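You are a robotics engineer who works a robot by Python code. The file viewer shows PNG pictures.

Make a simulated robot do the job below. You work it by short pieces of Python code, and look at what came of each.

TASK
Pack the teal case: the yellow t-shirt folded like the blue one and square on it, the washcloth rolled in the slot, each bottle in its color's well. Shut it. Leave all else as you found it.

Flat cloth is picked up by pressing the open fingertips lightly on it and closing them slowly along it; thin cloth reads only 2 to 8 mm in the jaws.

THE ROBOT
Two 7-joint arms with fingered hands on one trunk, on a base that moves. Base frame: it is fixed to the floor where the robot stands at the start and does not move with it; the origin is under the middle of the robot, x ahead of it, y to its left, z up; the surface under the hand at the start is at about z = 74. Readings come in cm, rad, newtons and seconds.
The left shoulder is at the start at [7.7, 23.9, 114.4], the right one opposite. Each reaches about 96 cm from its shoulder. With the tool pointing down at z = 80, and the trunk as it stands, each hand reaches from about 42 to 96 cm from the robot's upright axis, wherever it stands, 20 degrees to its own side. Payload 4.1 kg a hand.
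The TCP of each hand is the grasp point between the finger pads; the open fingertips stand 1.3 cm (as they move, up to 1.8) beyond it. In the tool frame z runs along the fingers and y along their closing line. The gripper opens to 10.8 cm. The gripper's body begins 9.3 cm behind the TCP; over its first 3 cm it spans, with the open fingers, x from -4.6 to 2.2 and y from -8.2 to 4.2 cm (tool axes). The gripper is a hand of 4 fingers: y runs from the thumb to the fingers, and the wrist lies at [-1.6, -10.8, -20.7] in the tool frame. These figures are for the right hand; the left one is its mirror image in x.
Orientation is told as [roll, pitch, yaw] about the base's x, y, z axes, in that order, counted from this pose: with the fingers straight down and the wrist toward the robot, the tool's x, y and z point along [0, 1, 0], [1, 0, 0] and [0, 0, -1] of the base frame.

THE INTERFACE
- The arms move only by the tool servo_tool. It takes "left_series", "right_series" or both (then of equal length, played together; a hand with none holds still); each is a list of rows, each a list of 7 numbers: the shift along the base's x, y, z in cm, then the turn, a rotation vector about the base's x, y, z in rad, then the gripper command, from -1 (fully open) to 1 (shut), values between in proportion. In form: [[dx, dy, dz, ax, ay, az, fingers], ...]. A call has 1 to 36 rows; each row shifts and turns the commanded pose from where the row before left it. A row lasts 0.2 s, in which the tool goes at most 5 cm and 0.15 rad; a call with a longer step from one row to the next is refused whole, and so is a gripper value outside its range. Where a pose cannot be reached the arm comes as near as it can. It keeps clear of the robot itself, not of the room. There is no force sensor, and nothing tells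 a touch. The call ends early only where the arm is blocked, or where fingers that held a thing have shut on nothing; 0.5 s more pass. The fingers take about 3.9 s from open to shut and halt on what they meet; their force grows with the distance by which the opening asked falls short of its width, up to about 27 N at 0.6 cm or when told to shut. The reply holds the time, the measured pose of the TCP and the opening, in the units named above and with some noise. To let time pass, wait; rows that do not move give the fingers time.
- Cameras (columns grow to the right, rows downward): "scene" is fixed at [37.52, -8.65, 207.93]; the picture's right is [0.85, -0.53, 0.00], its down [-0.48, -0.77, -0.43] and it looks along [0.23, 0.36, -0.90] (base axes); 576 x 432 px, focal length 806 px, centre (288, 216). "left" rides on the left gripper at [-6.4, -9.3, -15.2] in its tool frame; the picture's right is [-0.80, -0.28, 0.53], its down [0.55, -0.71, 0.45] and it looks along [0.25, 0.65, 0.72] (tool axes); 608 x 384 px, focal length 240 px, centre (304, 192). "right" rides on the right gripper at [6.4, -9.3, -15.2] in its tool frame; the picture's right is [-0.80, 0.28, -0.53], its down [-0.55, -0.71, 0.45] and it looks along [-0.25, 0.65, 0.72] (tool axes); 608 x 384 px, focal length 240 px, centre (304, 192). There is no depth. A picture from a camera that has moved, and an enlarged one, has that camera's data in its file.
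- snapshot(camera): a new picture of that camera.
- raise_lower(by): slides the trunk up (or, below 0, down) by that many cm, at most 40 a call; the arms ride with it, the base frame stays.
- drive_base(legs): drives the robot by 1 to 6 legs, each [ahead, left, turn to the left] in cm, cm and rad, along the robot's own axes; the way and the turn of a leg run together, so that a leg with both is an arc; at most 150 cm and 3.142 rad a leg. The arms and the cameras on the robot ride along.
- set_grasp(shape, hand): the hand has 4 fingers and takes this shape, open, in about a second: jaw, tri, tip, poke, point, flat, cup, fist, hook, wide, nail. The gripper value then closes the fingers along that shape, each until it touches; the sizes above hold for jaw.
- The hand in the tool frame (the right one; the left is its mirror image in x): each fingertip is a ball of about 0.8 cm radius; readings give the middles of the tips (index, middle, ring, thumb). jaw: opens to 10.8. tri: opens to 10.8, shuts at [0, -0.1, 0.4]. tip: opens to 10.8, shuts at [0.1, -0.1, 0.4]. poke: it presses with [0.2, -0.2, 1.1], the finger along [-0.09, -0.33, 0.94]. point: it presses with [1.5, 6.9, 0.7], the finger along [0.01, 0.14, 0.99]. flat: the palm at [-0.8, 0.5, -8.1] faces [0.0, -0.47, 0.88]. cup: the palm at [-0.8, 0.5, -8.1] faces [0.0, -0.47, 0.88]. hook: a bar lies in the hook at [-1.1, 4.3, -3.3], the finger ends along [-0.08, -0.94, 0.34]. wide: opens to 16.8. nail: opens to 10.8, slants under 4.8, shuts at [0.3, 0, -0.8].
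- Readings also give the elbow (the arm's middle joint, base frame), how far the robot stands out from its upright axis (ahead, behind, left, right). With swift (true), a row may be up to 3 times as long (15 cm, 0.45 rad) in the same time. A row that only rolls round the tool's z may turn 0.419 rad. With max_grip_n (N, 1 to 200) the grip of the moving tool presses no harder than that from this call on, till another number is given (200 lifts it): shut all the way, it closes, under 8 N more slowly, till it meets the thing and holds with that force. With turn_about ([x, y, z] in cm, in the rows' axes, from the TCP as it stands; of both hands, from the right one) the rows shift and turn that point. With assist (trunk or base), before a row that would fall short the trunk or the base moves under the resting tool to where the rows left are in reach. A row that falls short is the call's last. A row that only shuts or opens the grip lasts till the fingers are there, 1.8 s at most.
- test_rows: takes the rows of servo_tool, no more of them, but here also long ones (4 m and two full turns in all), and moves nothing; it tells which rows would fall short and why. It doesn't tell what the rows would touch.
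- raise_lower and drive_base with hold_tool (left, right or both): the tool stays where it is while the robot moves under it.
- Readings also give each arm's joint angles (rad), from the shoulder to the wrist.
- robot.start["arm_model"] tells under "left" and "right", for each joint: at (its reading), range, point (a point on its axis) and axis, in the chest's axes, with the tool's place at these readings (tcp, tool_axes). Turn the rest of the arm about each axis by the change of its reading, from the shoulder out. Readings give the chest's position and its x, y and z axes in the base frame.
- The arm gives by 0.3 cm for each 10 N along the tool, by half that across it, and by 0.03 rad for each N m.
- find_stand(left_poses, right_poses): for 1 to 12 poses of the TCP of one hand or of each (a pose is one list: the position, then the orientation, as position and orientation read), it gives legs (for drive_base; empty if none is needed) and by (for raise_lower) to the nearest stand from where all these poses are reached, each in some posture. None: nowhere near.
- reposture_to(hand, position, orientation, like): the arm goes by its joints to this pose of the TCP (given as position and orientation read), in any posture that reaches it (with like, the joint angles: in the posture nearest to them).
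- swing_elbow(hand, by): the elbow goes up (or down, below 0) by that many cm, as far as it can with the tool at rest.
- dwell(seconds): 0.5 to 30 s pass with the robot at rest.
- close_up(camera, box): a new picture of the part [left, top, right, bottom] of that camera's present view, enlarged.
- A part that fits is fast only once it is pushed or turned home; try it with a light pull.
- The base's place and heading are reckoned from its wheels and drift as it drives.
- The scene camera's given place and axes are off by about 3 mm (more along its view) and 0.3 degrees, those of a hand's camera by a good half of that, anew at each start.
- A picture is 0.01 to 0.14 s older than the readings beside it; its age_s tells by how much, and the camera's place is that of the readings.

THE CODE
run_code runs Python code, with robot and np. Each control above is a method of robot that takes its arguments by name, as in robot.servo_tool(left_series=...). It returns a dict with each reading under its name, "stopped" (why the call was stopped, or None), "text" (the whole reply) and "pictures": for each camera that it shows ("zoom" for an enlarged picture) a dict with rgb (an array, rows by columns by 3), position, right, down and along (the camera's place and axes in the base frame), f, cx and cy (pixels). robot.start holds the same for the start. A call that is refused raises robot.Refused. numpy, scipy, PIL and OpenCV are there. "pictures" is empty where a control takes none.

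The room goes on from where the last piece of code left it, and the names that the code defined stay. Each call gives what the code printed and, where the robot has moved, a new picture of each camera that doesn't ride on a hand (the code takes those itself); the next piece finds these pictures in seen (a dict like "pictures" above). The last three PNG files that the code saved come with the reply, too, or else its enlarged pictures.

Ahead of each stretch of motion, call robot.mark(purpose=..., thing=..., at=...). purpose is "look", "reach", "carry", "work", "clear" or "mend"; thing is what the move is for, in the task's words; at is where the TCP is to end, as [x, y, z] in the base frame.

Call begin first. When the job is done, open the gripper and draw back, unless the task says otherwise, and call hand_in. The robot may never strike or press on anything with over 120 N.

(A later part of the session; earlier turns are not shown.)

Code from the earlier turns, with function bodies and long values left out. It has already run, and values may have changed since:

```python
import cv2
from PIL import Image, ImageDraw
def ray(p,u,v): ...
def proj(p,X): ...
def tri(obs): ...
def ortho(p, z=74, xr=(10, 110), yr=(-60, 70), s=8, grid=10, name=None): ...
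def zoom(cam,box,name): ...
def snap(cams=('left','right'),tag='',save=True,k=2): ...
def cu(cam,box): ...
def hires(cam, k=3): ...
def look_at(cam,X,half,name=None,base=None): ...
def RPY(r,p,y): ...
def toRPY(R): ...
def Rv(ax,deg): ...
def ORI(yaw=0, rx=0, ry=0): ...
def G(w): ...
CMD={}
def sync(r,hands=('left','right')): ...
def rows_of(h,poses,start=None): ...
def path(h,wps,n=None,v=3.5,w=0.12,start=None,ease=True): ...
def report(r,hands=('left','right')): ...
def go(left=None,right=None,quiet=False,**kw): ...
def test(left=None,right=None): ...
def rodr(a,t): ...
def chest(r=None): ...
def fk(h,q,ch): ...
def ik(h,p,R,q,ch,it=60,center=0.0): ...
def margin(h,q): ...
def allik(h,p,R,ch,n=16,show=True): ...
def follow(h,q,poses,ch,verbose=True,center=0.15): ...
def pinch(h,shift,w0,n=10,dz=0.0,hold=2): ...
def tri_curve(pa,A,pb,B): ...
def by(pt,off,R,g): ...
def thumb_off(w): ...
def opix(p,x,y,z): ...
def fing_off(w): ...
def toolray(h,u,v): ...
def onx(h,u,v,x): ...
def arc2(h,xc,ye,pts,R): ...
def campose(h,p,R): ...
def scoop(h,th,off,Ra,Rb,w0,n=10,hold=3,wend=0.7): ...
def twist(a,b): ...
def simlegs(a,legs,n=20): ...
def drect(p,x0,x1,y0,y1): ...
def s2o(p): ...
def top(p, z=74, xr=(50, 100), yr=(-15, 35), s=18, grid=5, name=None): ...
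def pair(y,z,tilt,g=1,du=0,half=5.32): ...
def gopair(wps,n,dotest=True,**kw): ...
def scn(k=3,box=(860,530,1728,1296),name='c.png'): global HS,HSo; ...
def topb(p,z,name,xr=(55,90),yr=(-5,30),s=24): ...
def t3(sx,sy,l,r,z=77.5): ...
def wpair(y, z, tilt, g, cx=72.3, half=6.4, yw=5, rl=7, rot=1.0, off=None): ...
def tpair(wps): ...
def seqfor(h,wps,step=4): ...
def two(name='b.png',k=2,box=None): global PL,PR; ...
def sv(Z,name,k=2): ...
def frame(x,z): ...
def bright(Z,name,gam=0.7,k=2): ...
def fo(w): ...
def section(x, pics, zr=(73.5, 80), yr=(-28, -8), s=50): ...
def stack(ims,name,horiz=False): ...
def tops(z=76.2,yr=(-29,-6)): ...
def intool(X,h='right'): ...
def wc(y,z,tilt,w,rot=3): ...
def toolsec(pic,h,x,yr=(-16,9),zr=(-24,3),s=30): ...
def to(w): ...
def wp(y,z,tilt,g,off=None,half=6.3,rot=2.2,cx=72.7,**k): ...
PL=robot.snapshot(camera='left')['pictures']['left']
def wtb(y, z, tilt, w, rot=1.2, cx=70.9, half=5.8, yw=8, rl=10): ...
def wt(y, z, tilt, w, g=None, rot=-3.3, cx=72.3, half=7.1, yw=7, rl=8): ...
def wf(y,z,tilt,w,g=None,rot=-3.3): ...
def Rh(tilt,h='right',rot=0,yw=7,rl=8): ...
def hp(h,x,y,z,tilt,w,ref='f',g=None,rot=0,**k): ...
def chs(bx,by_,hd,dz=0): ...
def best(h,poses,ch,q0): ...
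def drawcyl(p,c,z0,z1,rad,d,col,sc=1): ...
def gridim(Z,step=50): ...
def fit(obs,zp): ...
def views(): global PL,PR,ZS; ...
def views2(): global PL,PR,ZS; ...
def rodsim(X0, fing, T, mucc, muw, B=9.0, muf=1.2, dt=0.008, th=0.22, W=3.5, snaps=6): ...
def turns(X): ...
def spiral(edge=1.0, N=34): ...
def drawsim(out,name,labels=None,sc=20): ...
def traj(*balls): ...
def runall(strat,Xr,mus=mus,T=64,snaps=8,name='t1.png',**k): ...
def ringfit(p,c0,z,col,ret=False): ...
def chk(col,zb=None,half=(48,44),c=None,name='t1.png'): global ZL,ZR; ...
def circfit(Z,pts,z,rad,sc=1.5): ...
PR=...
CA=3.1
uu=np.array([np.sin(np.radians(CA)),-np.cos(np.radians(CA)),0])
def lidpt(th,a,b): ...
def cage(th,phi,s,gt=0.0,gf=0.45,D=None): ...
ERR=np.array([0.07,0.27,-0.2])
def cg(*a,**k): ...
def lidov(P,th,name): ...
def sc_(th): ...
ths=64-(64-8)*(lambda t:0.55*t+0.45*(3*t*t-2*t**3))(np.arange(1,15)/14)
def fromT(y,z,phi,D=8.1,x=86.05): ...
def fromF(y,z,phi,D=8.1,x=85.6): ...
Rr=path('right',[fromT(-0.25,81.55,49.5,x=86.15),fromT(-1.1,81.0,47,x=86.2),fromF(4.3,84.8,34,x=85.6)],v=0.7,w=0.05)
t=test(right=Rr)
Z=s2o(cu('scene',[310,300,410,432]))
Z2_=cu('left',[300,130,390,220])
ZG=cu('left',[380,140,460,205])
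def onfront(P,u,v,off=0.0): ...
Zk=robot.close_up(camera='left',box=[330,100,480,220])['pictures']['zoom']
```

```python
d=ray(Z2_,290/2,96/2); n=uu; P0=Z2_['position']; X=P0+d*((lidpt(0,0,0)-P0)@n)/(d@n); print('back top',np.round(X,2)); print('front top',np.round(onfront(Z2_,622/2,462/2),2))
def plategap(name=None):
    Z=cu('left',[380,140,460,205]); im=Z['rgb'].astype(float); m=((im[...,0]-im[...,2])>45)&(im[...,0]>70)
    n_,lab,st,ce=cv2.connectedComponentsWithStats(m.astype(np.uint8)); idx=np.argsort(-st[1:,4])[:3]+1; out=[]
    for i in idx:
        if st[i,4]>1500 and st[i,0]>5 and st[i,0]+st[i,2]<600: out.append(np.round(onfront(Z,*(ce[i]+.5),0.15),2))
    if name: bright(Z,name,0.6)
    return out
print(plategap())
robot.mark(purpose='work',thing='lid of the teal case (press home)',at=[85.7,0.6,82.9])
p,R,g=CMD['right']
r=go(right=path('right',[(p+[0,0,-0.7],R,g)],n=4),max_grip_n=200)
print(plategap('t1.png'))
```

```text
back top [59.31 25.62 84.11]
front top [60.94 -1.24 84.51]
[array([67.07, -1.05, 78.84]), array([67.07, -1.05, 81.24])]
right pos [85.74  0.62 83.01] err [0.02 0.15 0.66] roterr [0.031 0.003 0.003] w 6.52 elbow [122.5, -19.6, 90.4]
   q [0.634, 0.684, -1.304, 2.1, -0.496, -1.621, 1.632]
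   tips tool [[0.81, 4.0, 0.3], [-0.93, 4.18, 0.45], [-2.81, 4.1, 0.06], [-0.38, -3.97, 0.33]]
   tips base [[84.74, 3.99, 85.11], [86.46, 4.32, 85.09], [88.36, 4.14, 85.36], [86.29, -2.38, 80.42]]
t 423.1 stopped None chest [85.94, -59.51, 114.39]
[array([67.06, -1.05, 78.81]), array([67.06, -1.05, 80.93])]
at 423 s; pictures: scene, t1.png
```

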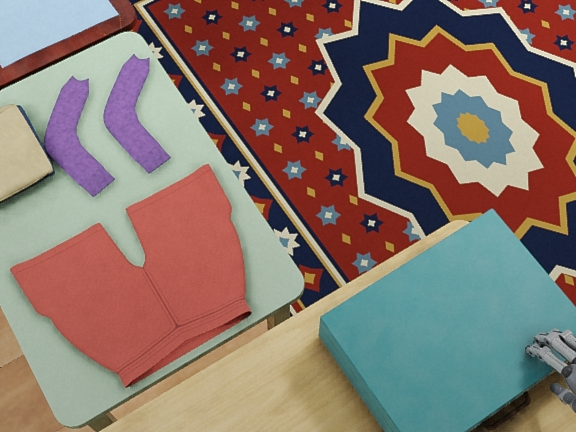

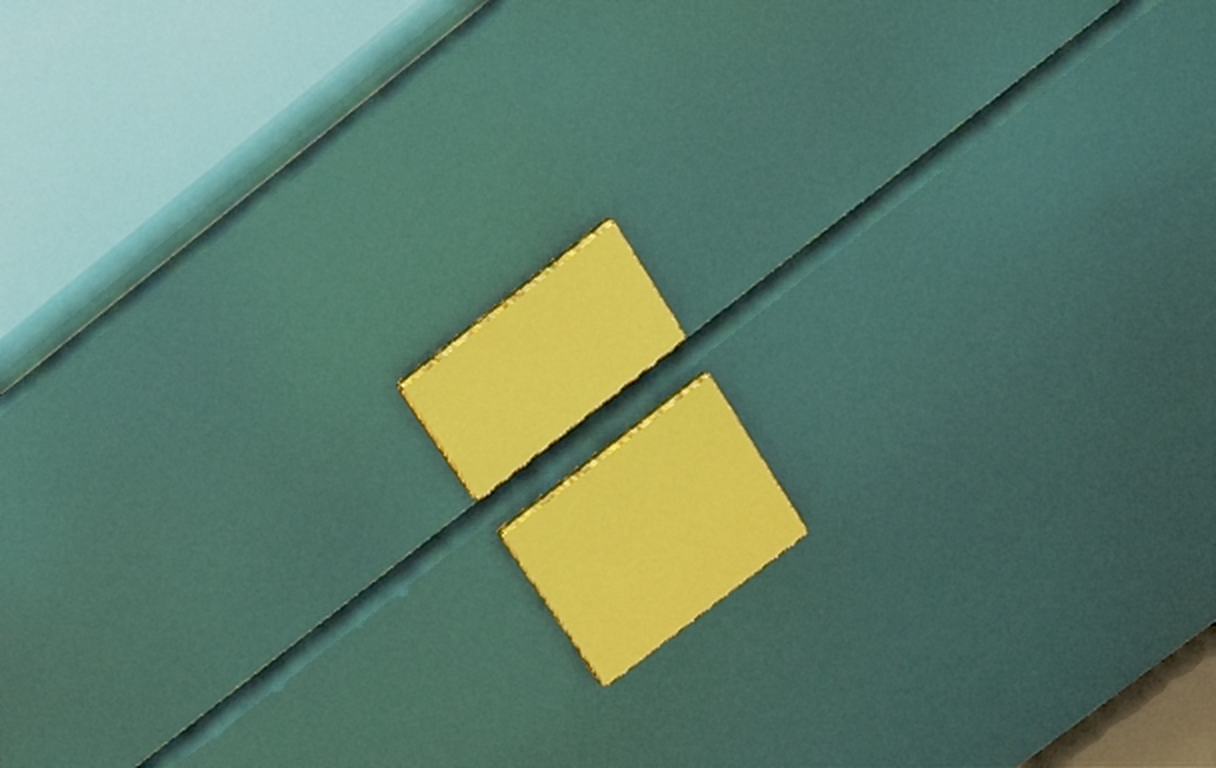

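```python
p,R,g=CMD['right']
r=go(right=path('right',[(p+[0,0,-0.5],R,g)],n=3))
print(plategap('t1.png'))
```

```text
right pos [85.71  0.55 82.93] err [-0.01  0.08  1.08] roterr [ 0.046  0.004 -0.001] w 6.71 elbow [122.4, -19.8, 90.2]
   q [0.628, 0.681, -1.309, 2.087, -0.517, -1.62, 1.641]
   tips tool [[0.94, 4.11, 0.53], [-1.05, 4.31, 0.37], [-2.81, 4.1, 0.06], [-0.38, -3.97, 0.33]]
   tips base [[84.58, 4.11, 84.96], [86.57, 4.28, 85.21], [88.34, 4.02, 85.33], [86.24, -2.41, 80.29]]
t 424.2 stopped None chest [85.97, -59.66, 114.4]
[array([67.06, -1.05, 78.81]), array([67.05, -1.05, 80.93])]
at 424 s; pictures: scene, t1.png
```

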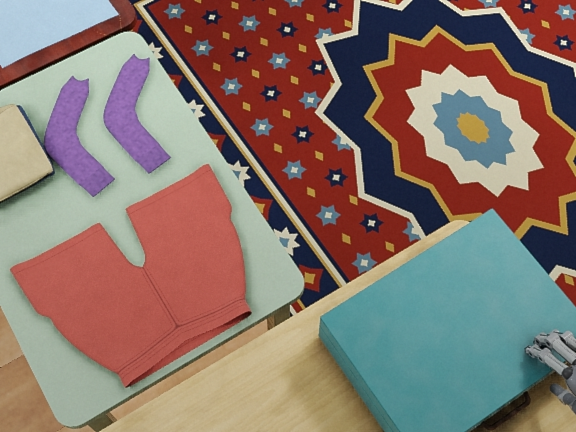

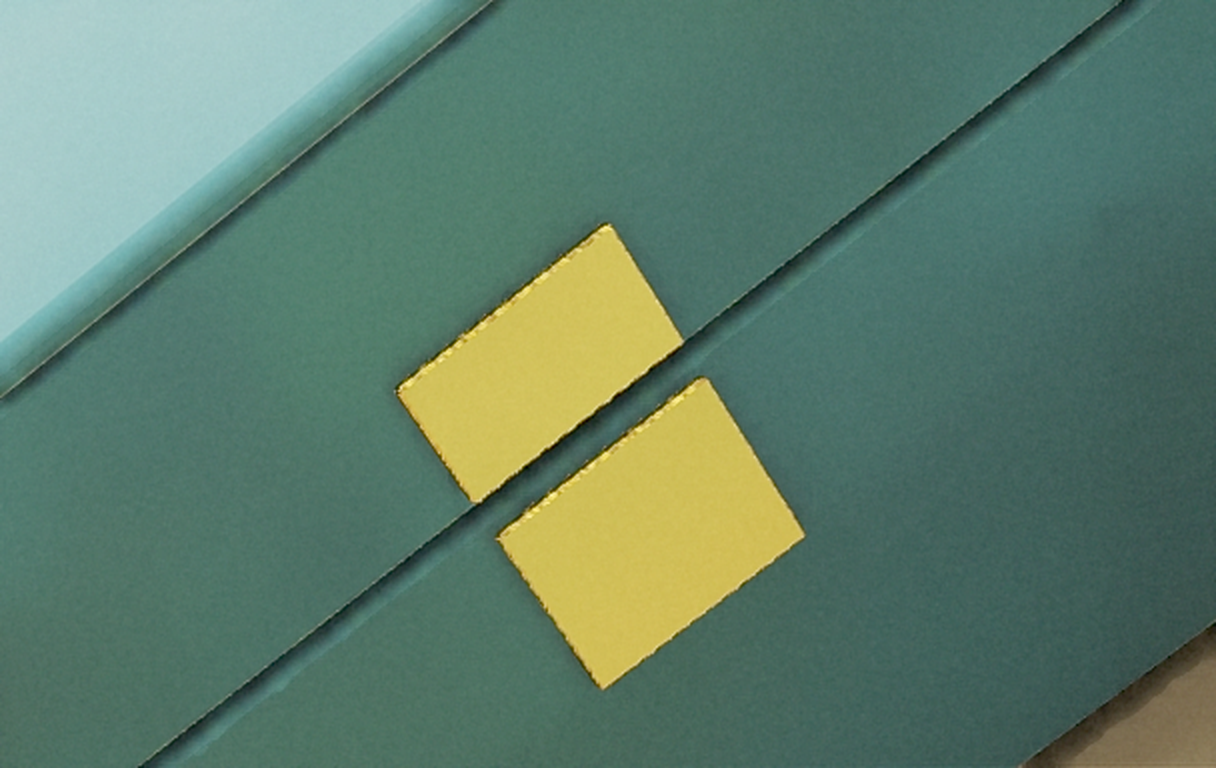

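```python
p,R,g=CMD['right']
robot.mark(purpose='clear',thing='teal case',at=[86,-4,90])
r=go(right=path('right',[(p+[0,-0.1,3.0],R,g),(p+[0.5,-4.5,8],R,G(9))],v=2.2))
print(plategap('t1.png')); two()
```

```text
right pos [86.25 -3.79 89.63] err [ 0.03  0.24 -0.22] roterr [0.003 0.002 0.003] w 8.89 elbow [121.3, -18.9, 90.5]
   q [0.654, 0.658, -1.253, 2.335, -0.45, -1.843, 1.477]
   tips tool [[0.84, 5.28, 0.44], [-0.85, 5.26, 0.34], [-2.77, 5.34, 0.1], [-0.58, -5.13, 0.22]]
   tips base [[85.15, 0.77, 92.24], [86.84, 0.79, 92.3], [88.76, 0.83, 92.54], [87.06, -7.87, 86.56]]
t 426.3 stopped None chest [85.91, -59.32, 114.38]
[array([67.07, -1.05, 78.79]), array([67.06, -1.05, 80.91])]
at 426 s; pictures: scene, t1.png, l.png, r.png
```

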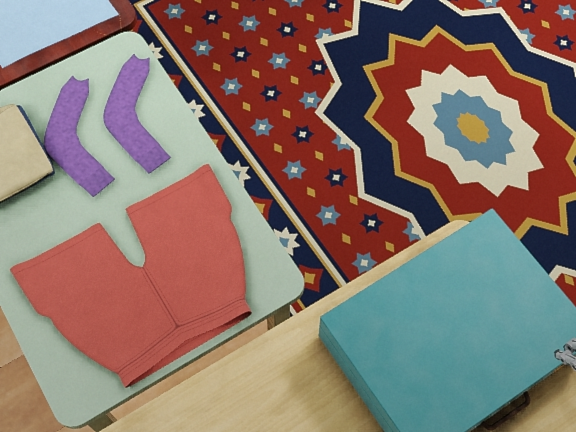

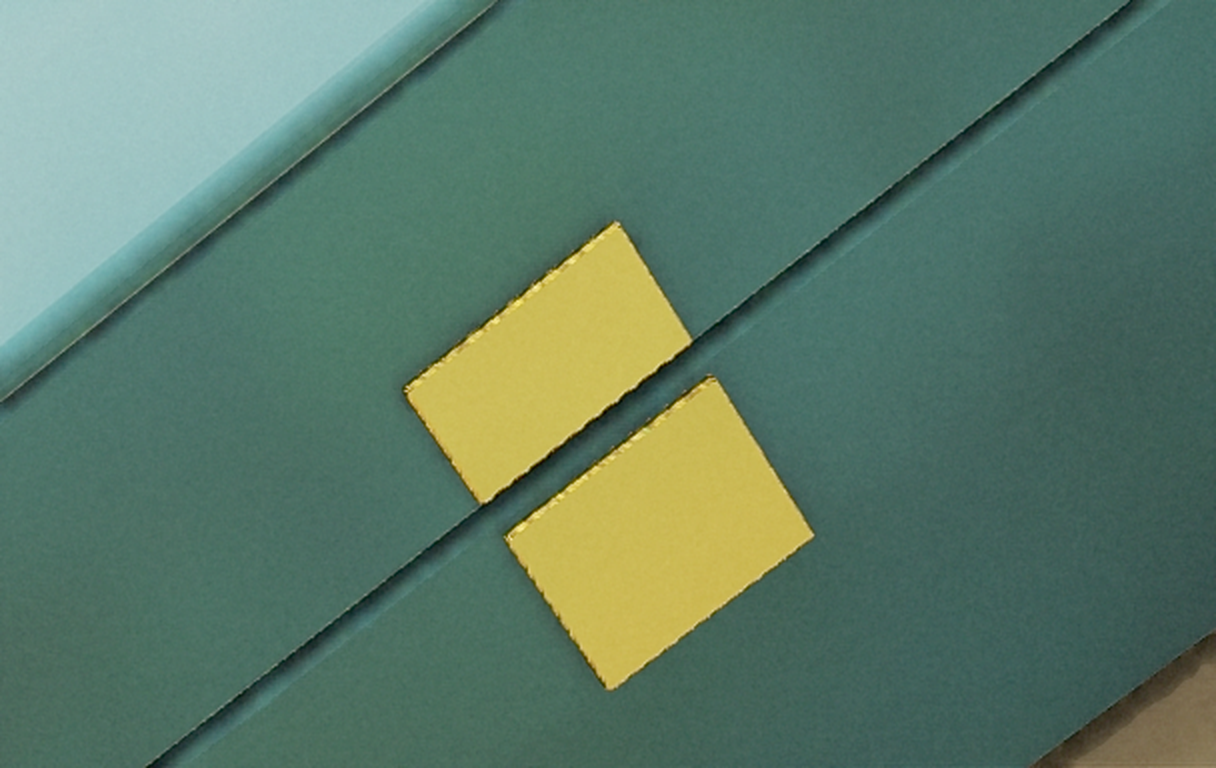

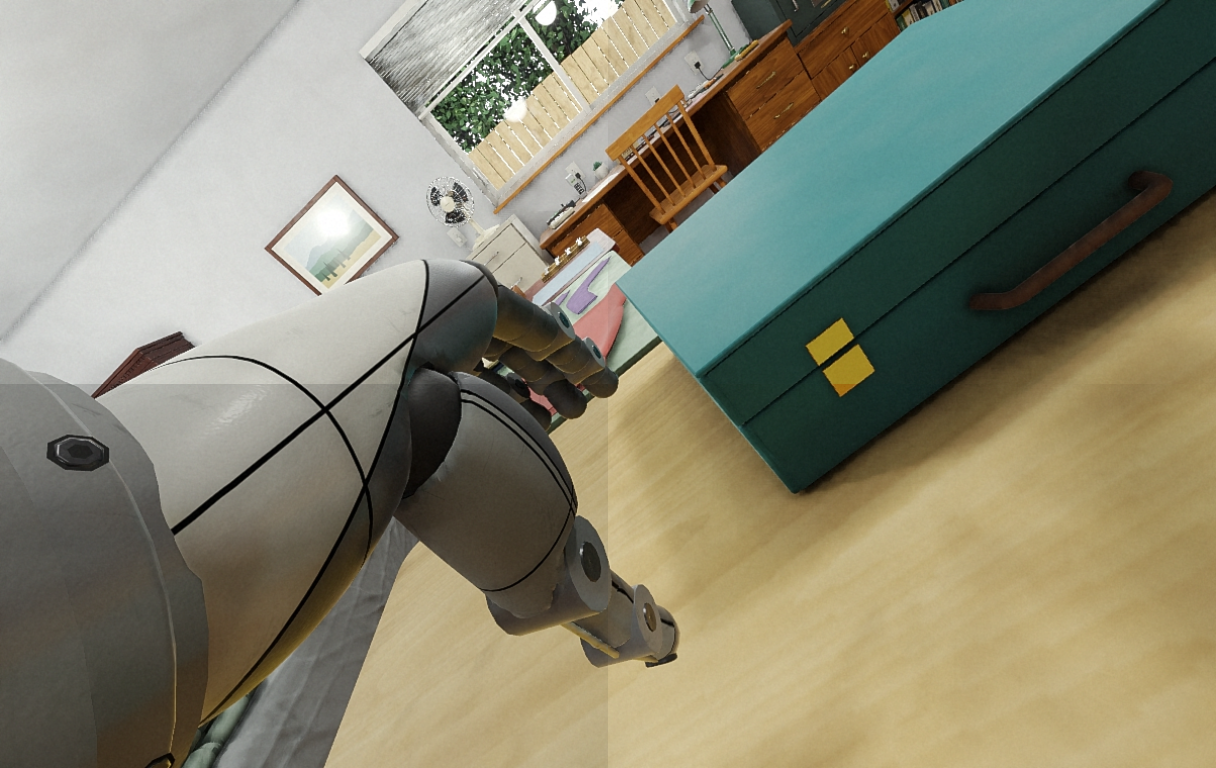

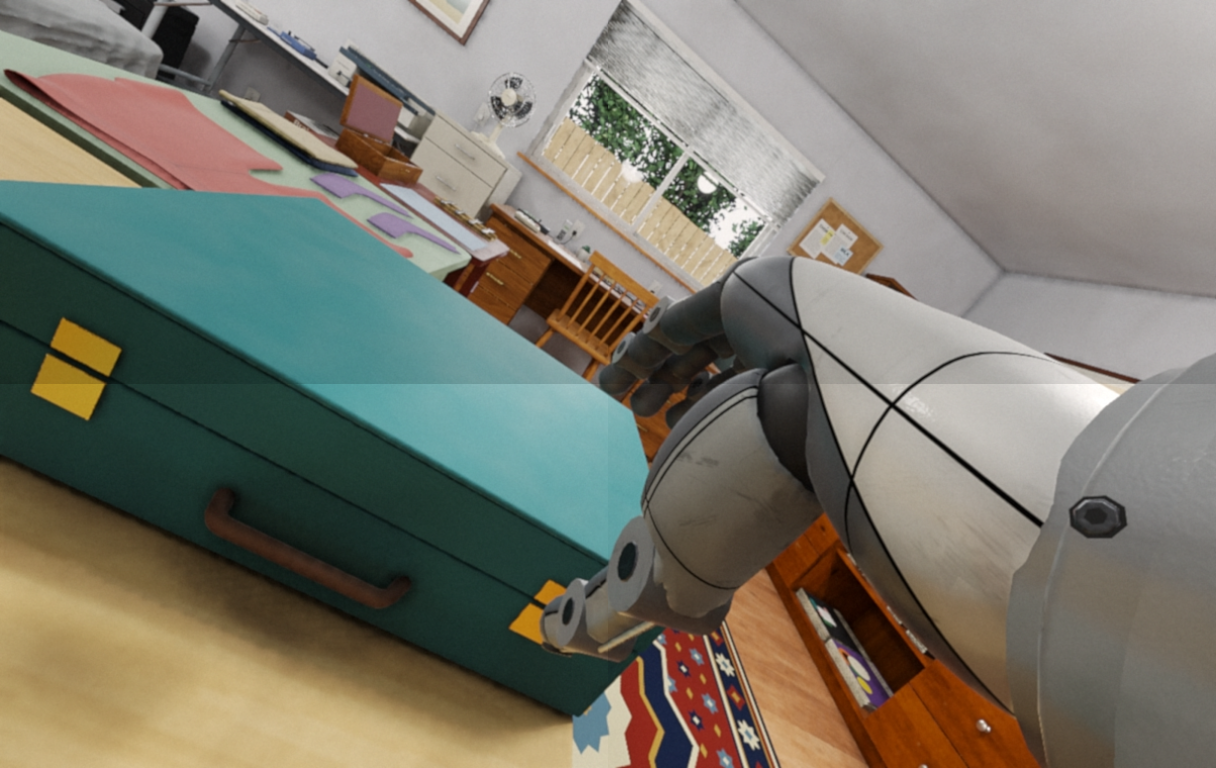

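```python
robot.mark(purpose='clear',thing='teal case',at=[88,-3,101])
L=path('left',[((48,-7,96),ORI(90,12),-1.0)],n=7); Rr=path('right',[((88,-3,101),ORI(93,12),-1.0)],n=7)
t=test(L,Rr)
if 'every row' in t['text']:
    r=go(L,Rr); two(); HS=hires('scene',2); Image.fromarray(HS['rgb']).save('c.png')
```

```text
right hand would fall short: row 6, 7 (row 6: the arm would meet the robot's body; short by 0.9 cm and 0.035 rad; another posture of the arm reaches the last pose; with assist the robot looks for a place from which the rows are in reach)
left fingertips at the last pose, as now bent (base frame): [[49.0, -1.6, 96.4], [47.1, -1.6, 96.5], [45.4, -1.6, 96.9], [47.5, -11.9, 94.4]]
right fingertips at the last pose, as now bent (base frame): [[86.9, 2.5, 101.4], [88.7, 2.5, 101.4], [90.5, 2.6, 101.8], [88.9, -7.8, 99.3]]
at 426 s; pictures: scene
```

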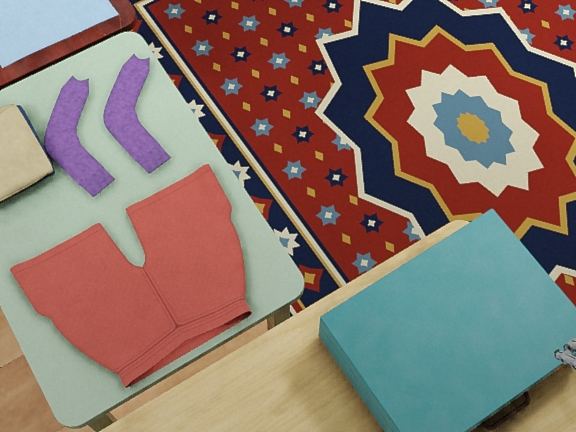

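```python
for tgt,Rt in (((99,0,99),ORI(100,25)),((92,0,100),ORI(95,30)),((87,-1,99),ORI(93,34))):
    Rr=path('right',[(tgt,Rt,-1.0)],n=7); t=test(L,Rr)
    if 'every row' in t['text']:
        robot.mark(purpose='clear',thing='teal case',at=list(map(float,tgt)))
        r=go(L,Rr); two(); HS=hires('scene',2); Image.fromarray(HS['rgb']).save('c.png'); break
```

```text
every row is in reach
left fingertips at the last pose, as now bent (base frame): [[49.0, -1.6, 96.4], [47.1, -1.6, 96.5], [45.4, -1.6, 96.9], [47.5, -11.9, 94.4]]
right fingertips at the last pose, as now bent (base frame): [[97.2, 5.0, 100.5], [99.0, 5.2, 100.6], [100.9, 5.5, 101.1], [100.6, -4.2, 96.3]]
left pos [48.17 -6.79 95.91] err [ 0.17  0.21 -0.09] roterr [ 0.002 -0.003  0.002] w 10.4 elbow [25.6, -45.3, 124.7]
   q [1.511, 1.487, -1.833, 2.351, 0.433, -0.796, 1.576]
   tips tool [[-0.9, 6.07, 0.41], [0.89, 6.1, 0.39], [2.84, 6.2, -0.03], [0.62, -6.12, 0.18]]
   tips base [[49.06, -0.77, 96.78], [47.27, -0.75, 96.8], [45.32, -0.74, 97.23], [47.56, -12.74, 94.45]]
right pos [99.11  0.24 98.79] err [ 0.11  0.24 -0.21] roterr [-0.    -0.001  0.002] w 10.73 elbow [115.1, -26.1, 82.4]
   q [0.41, 0.347, -0.253, 2.505, -0.058, -1.838, 0.442]
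   tips tool [[0.94, 6.23, 0.39], [-0.93, 6.21, 0.34], [-2.84, 6.13, -0.01], [-0.71, -6.08, 0.17]]
   tips base [[97.09, 5.81, 100.96], [98.94, 6.07, 101.13], [100.83, 6.16, 101.56], [100.88, -5.0, 96.16]]
t 428.2 stopped None chest [85.91, -59.32, 114.39]
at 428 s; pictures: scene, l.png, r.png, c.png
```

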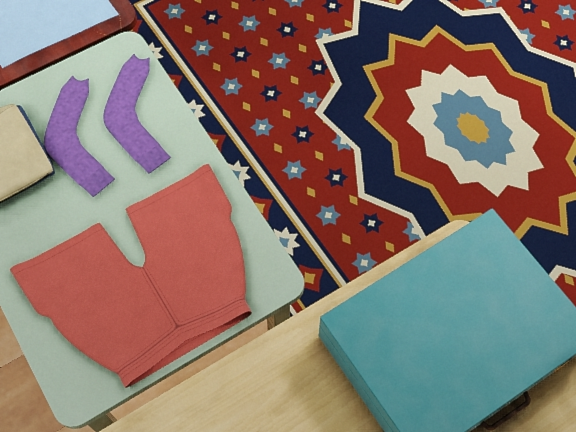

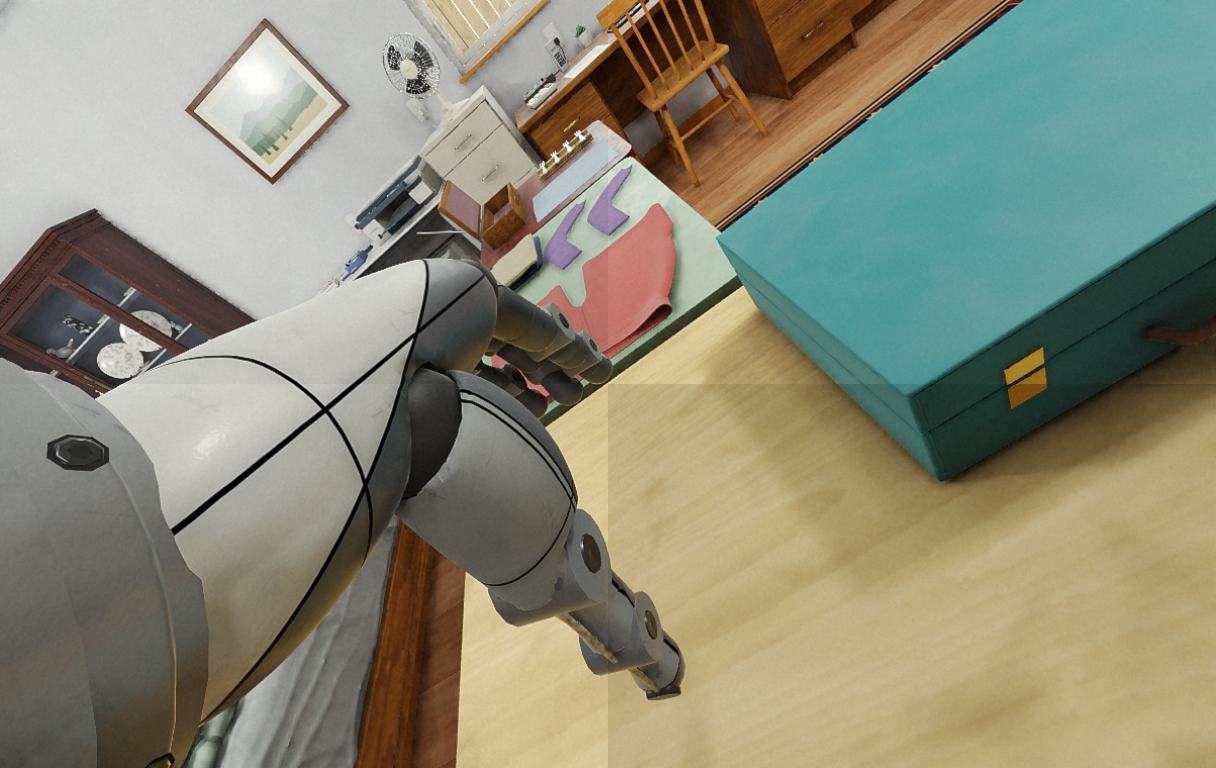

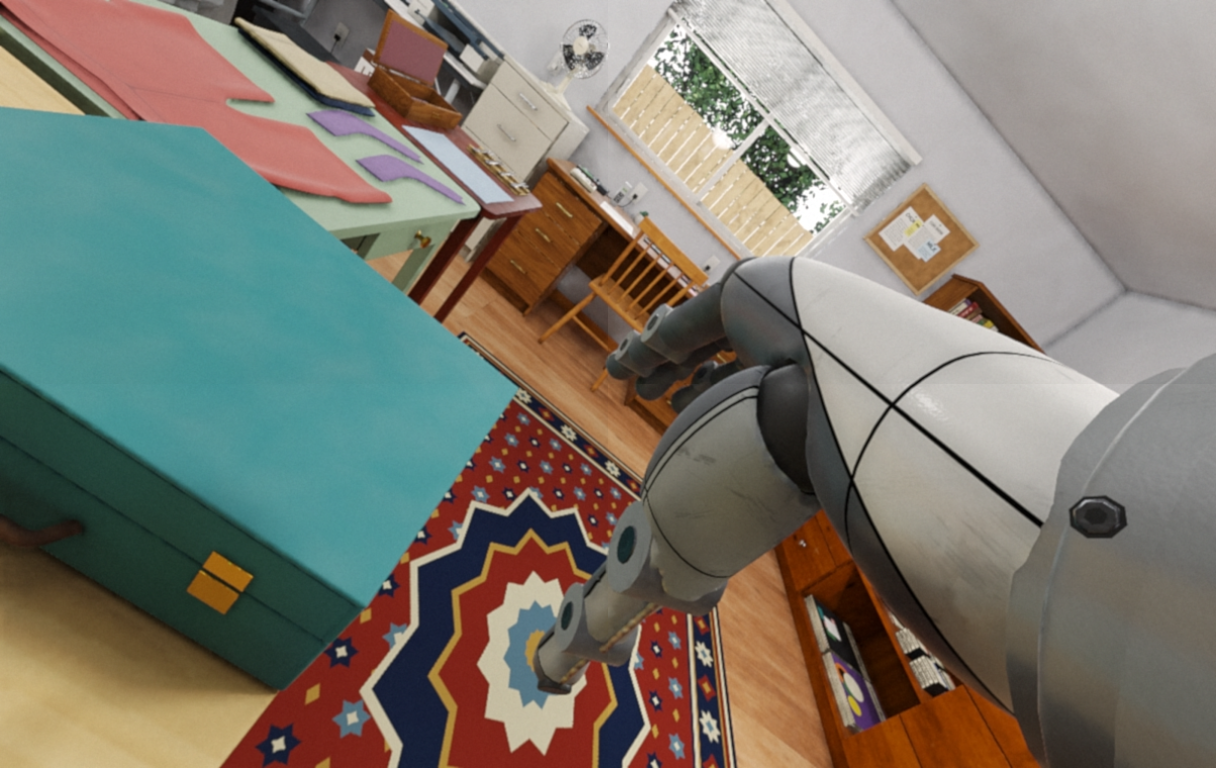

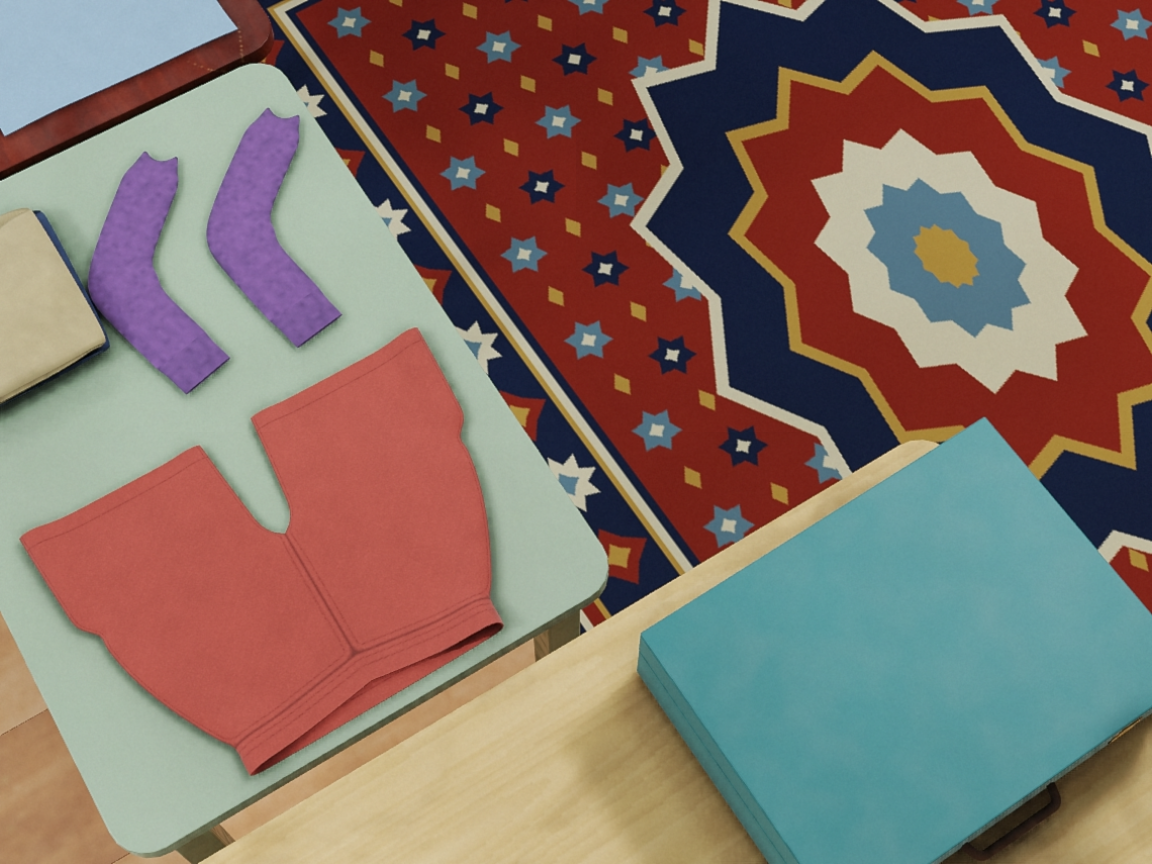

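Request:
hand_in()

```text
Handed in.
```

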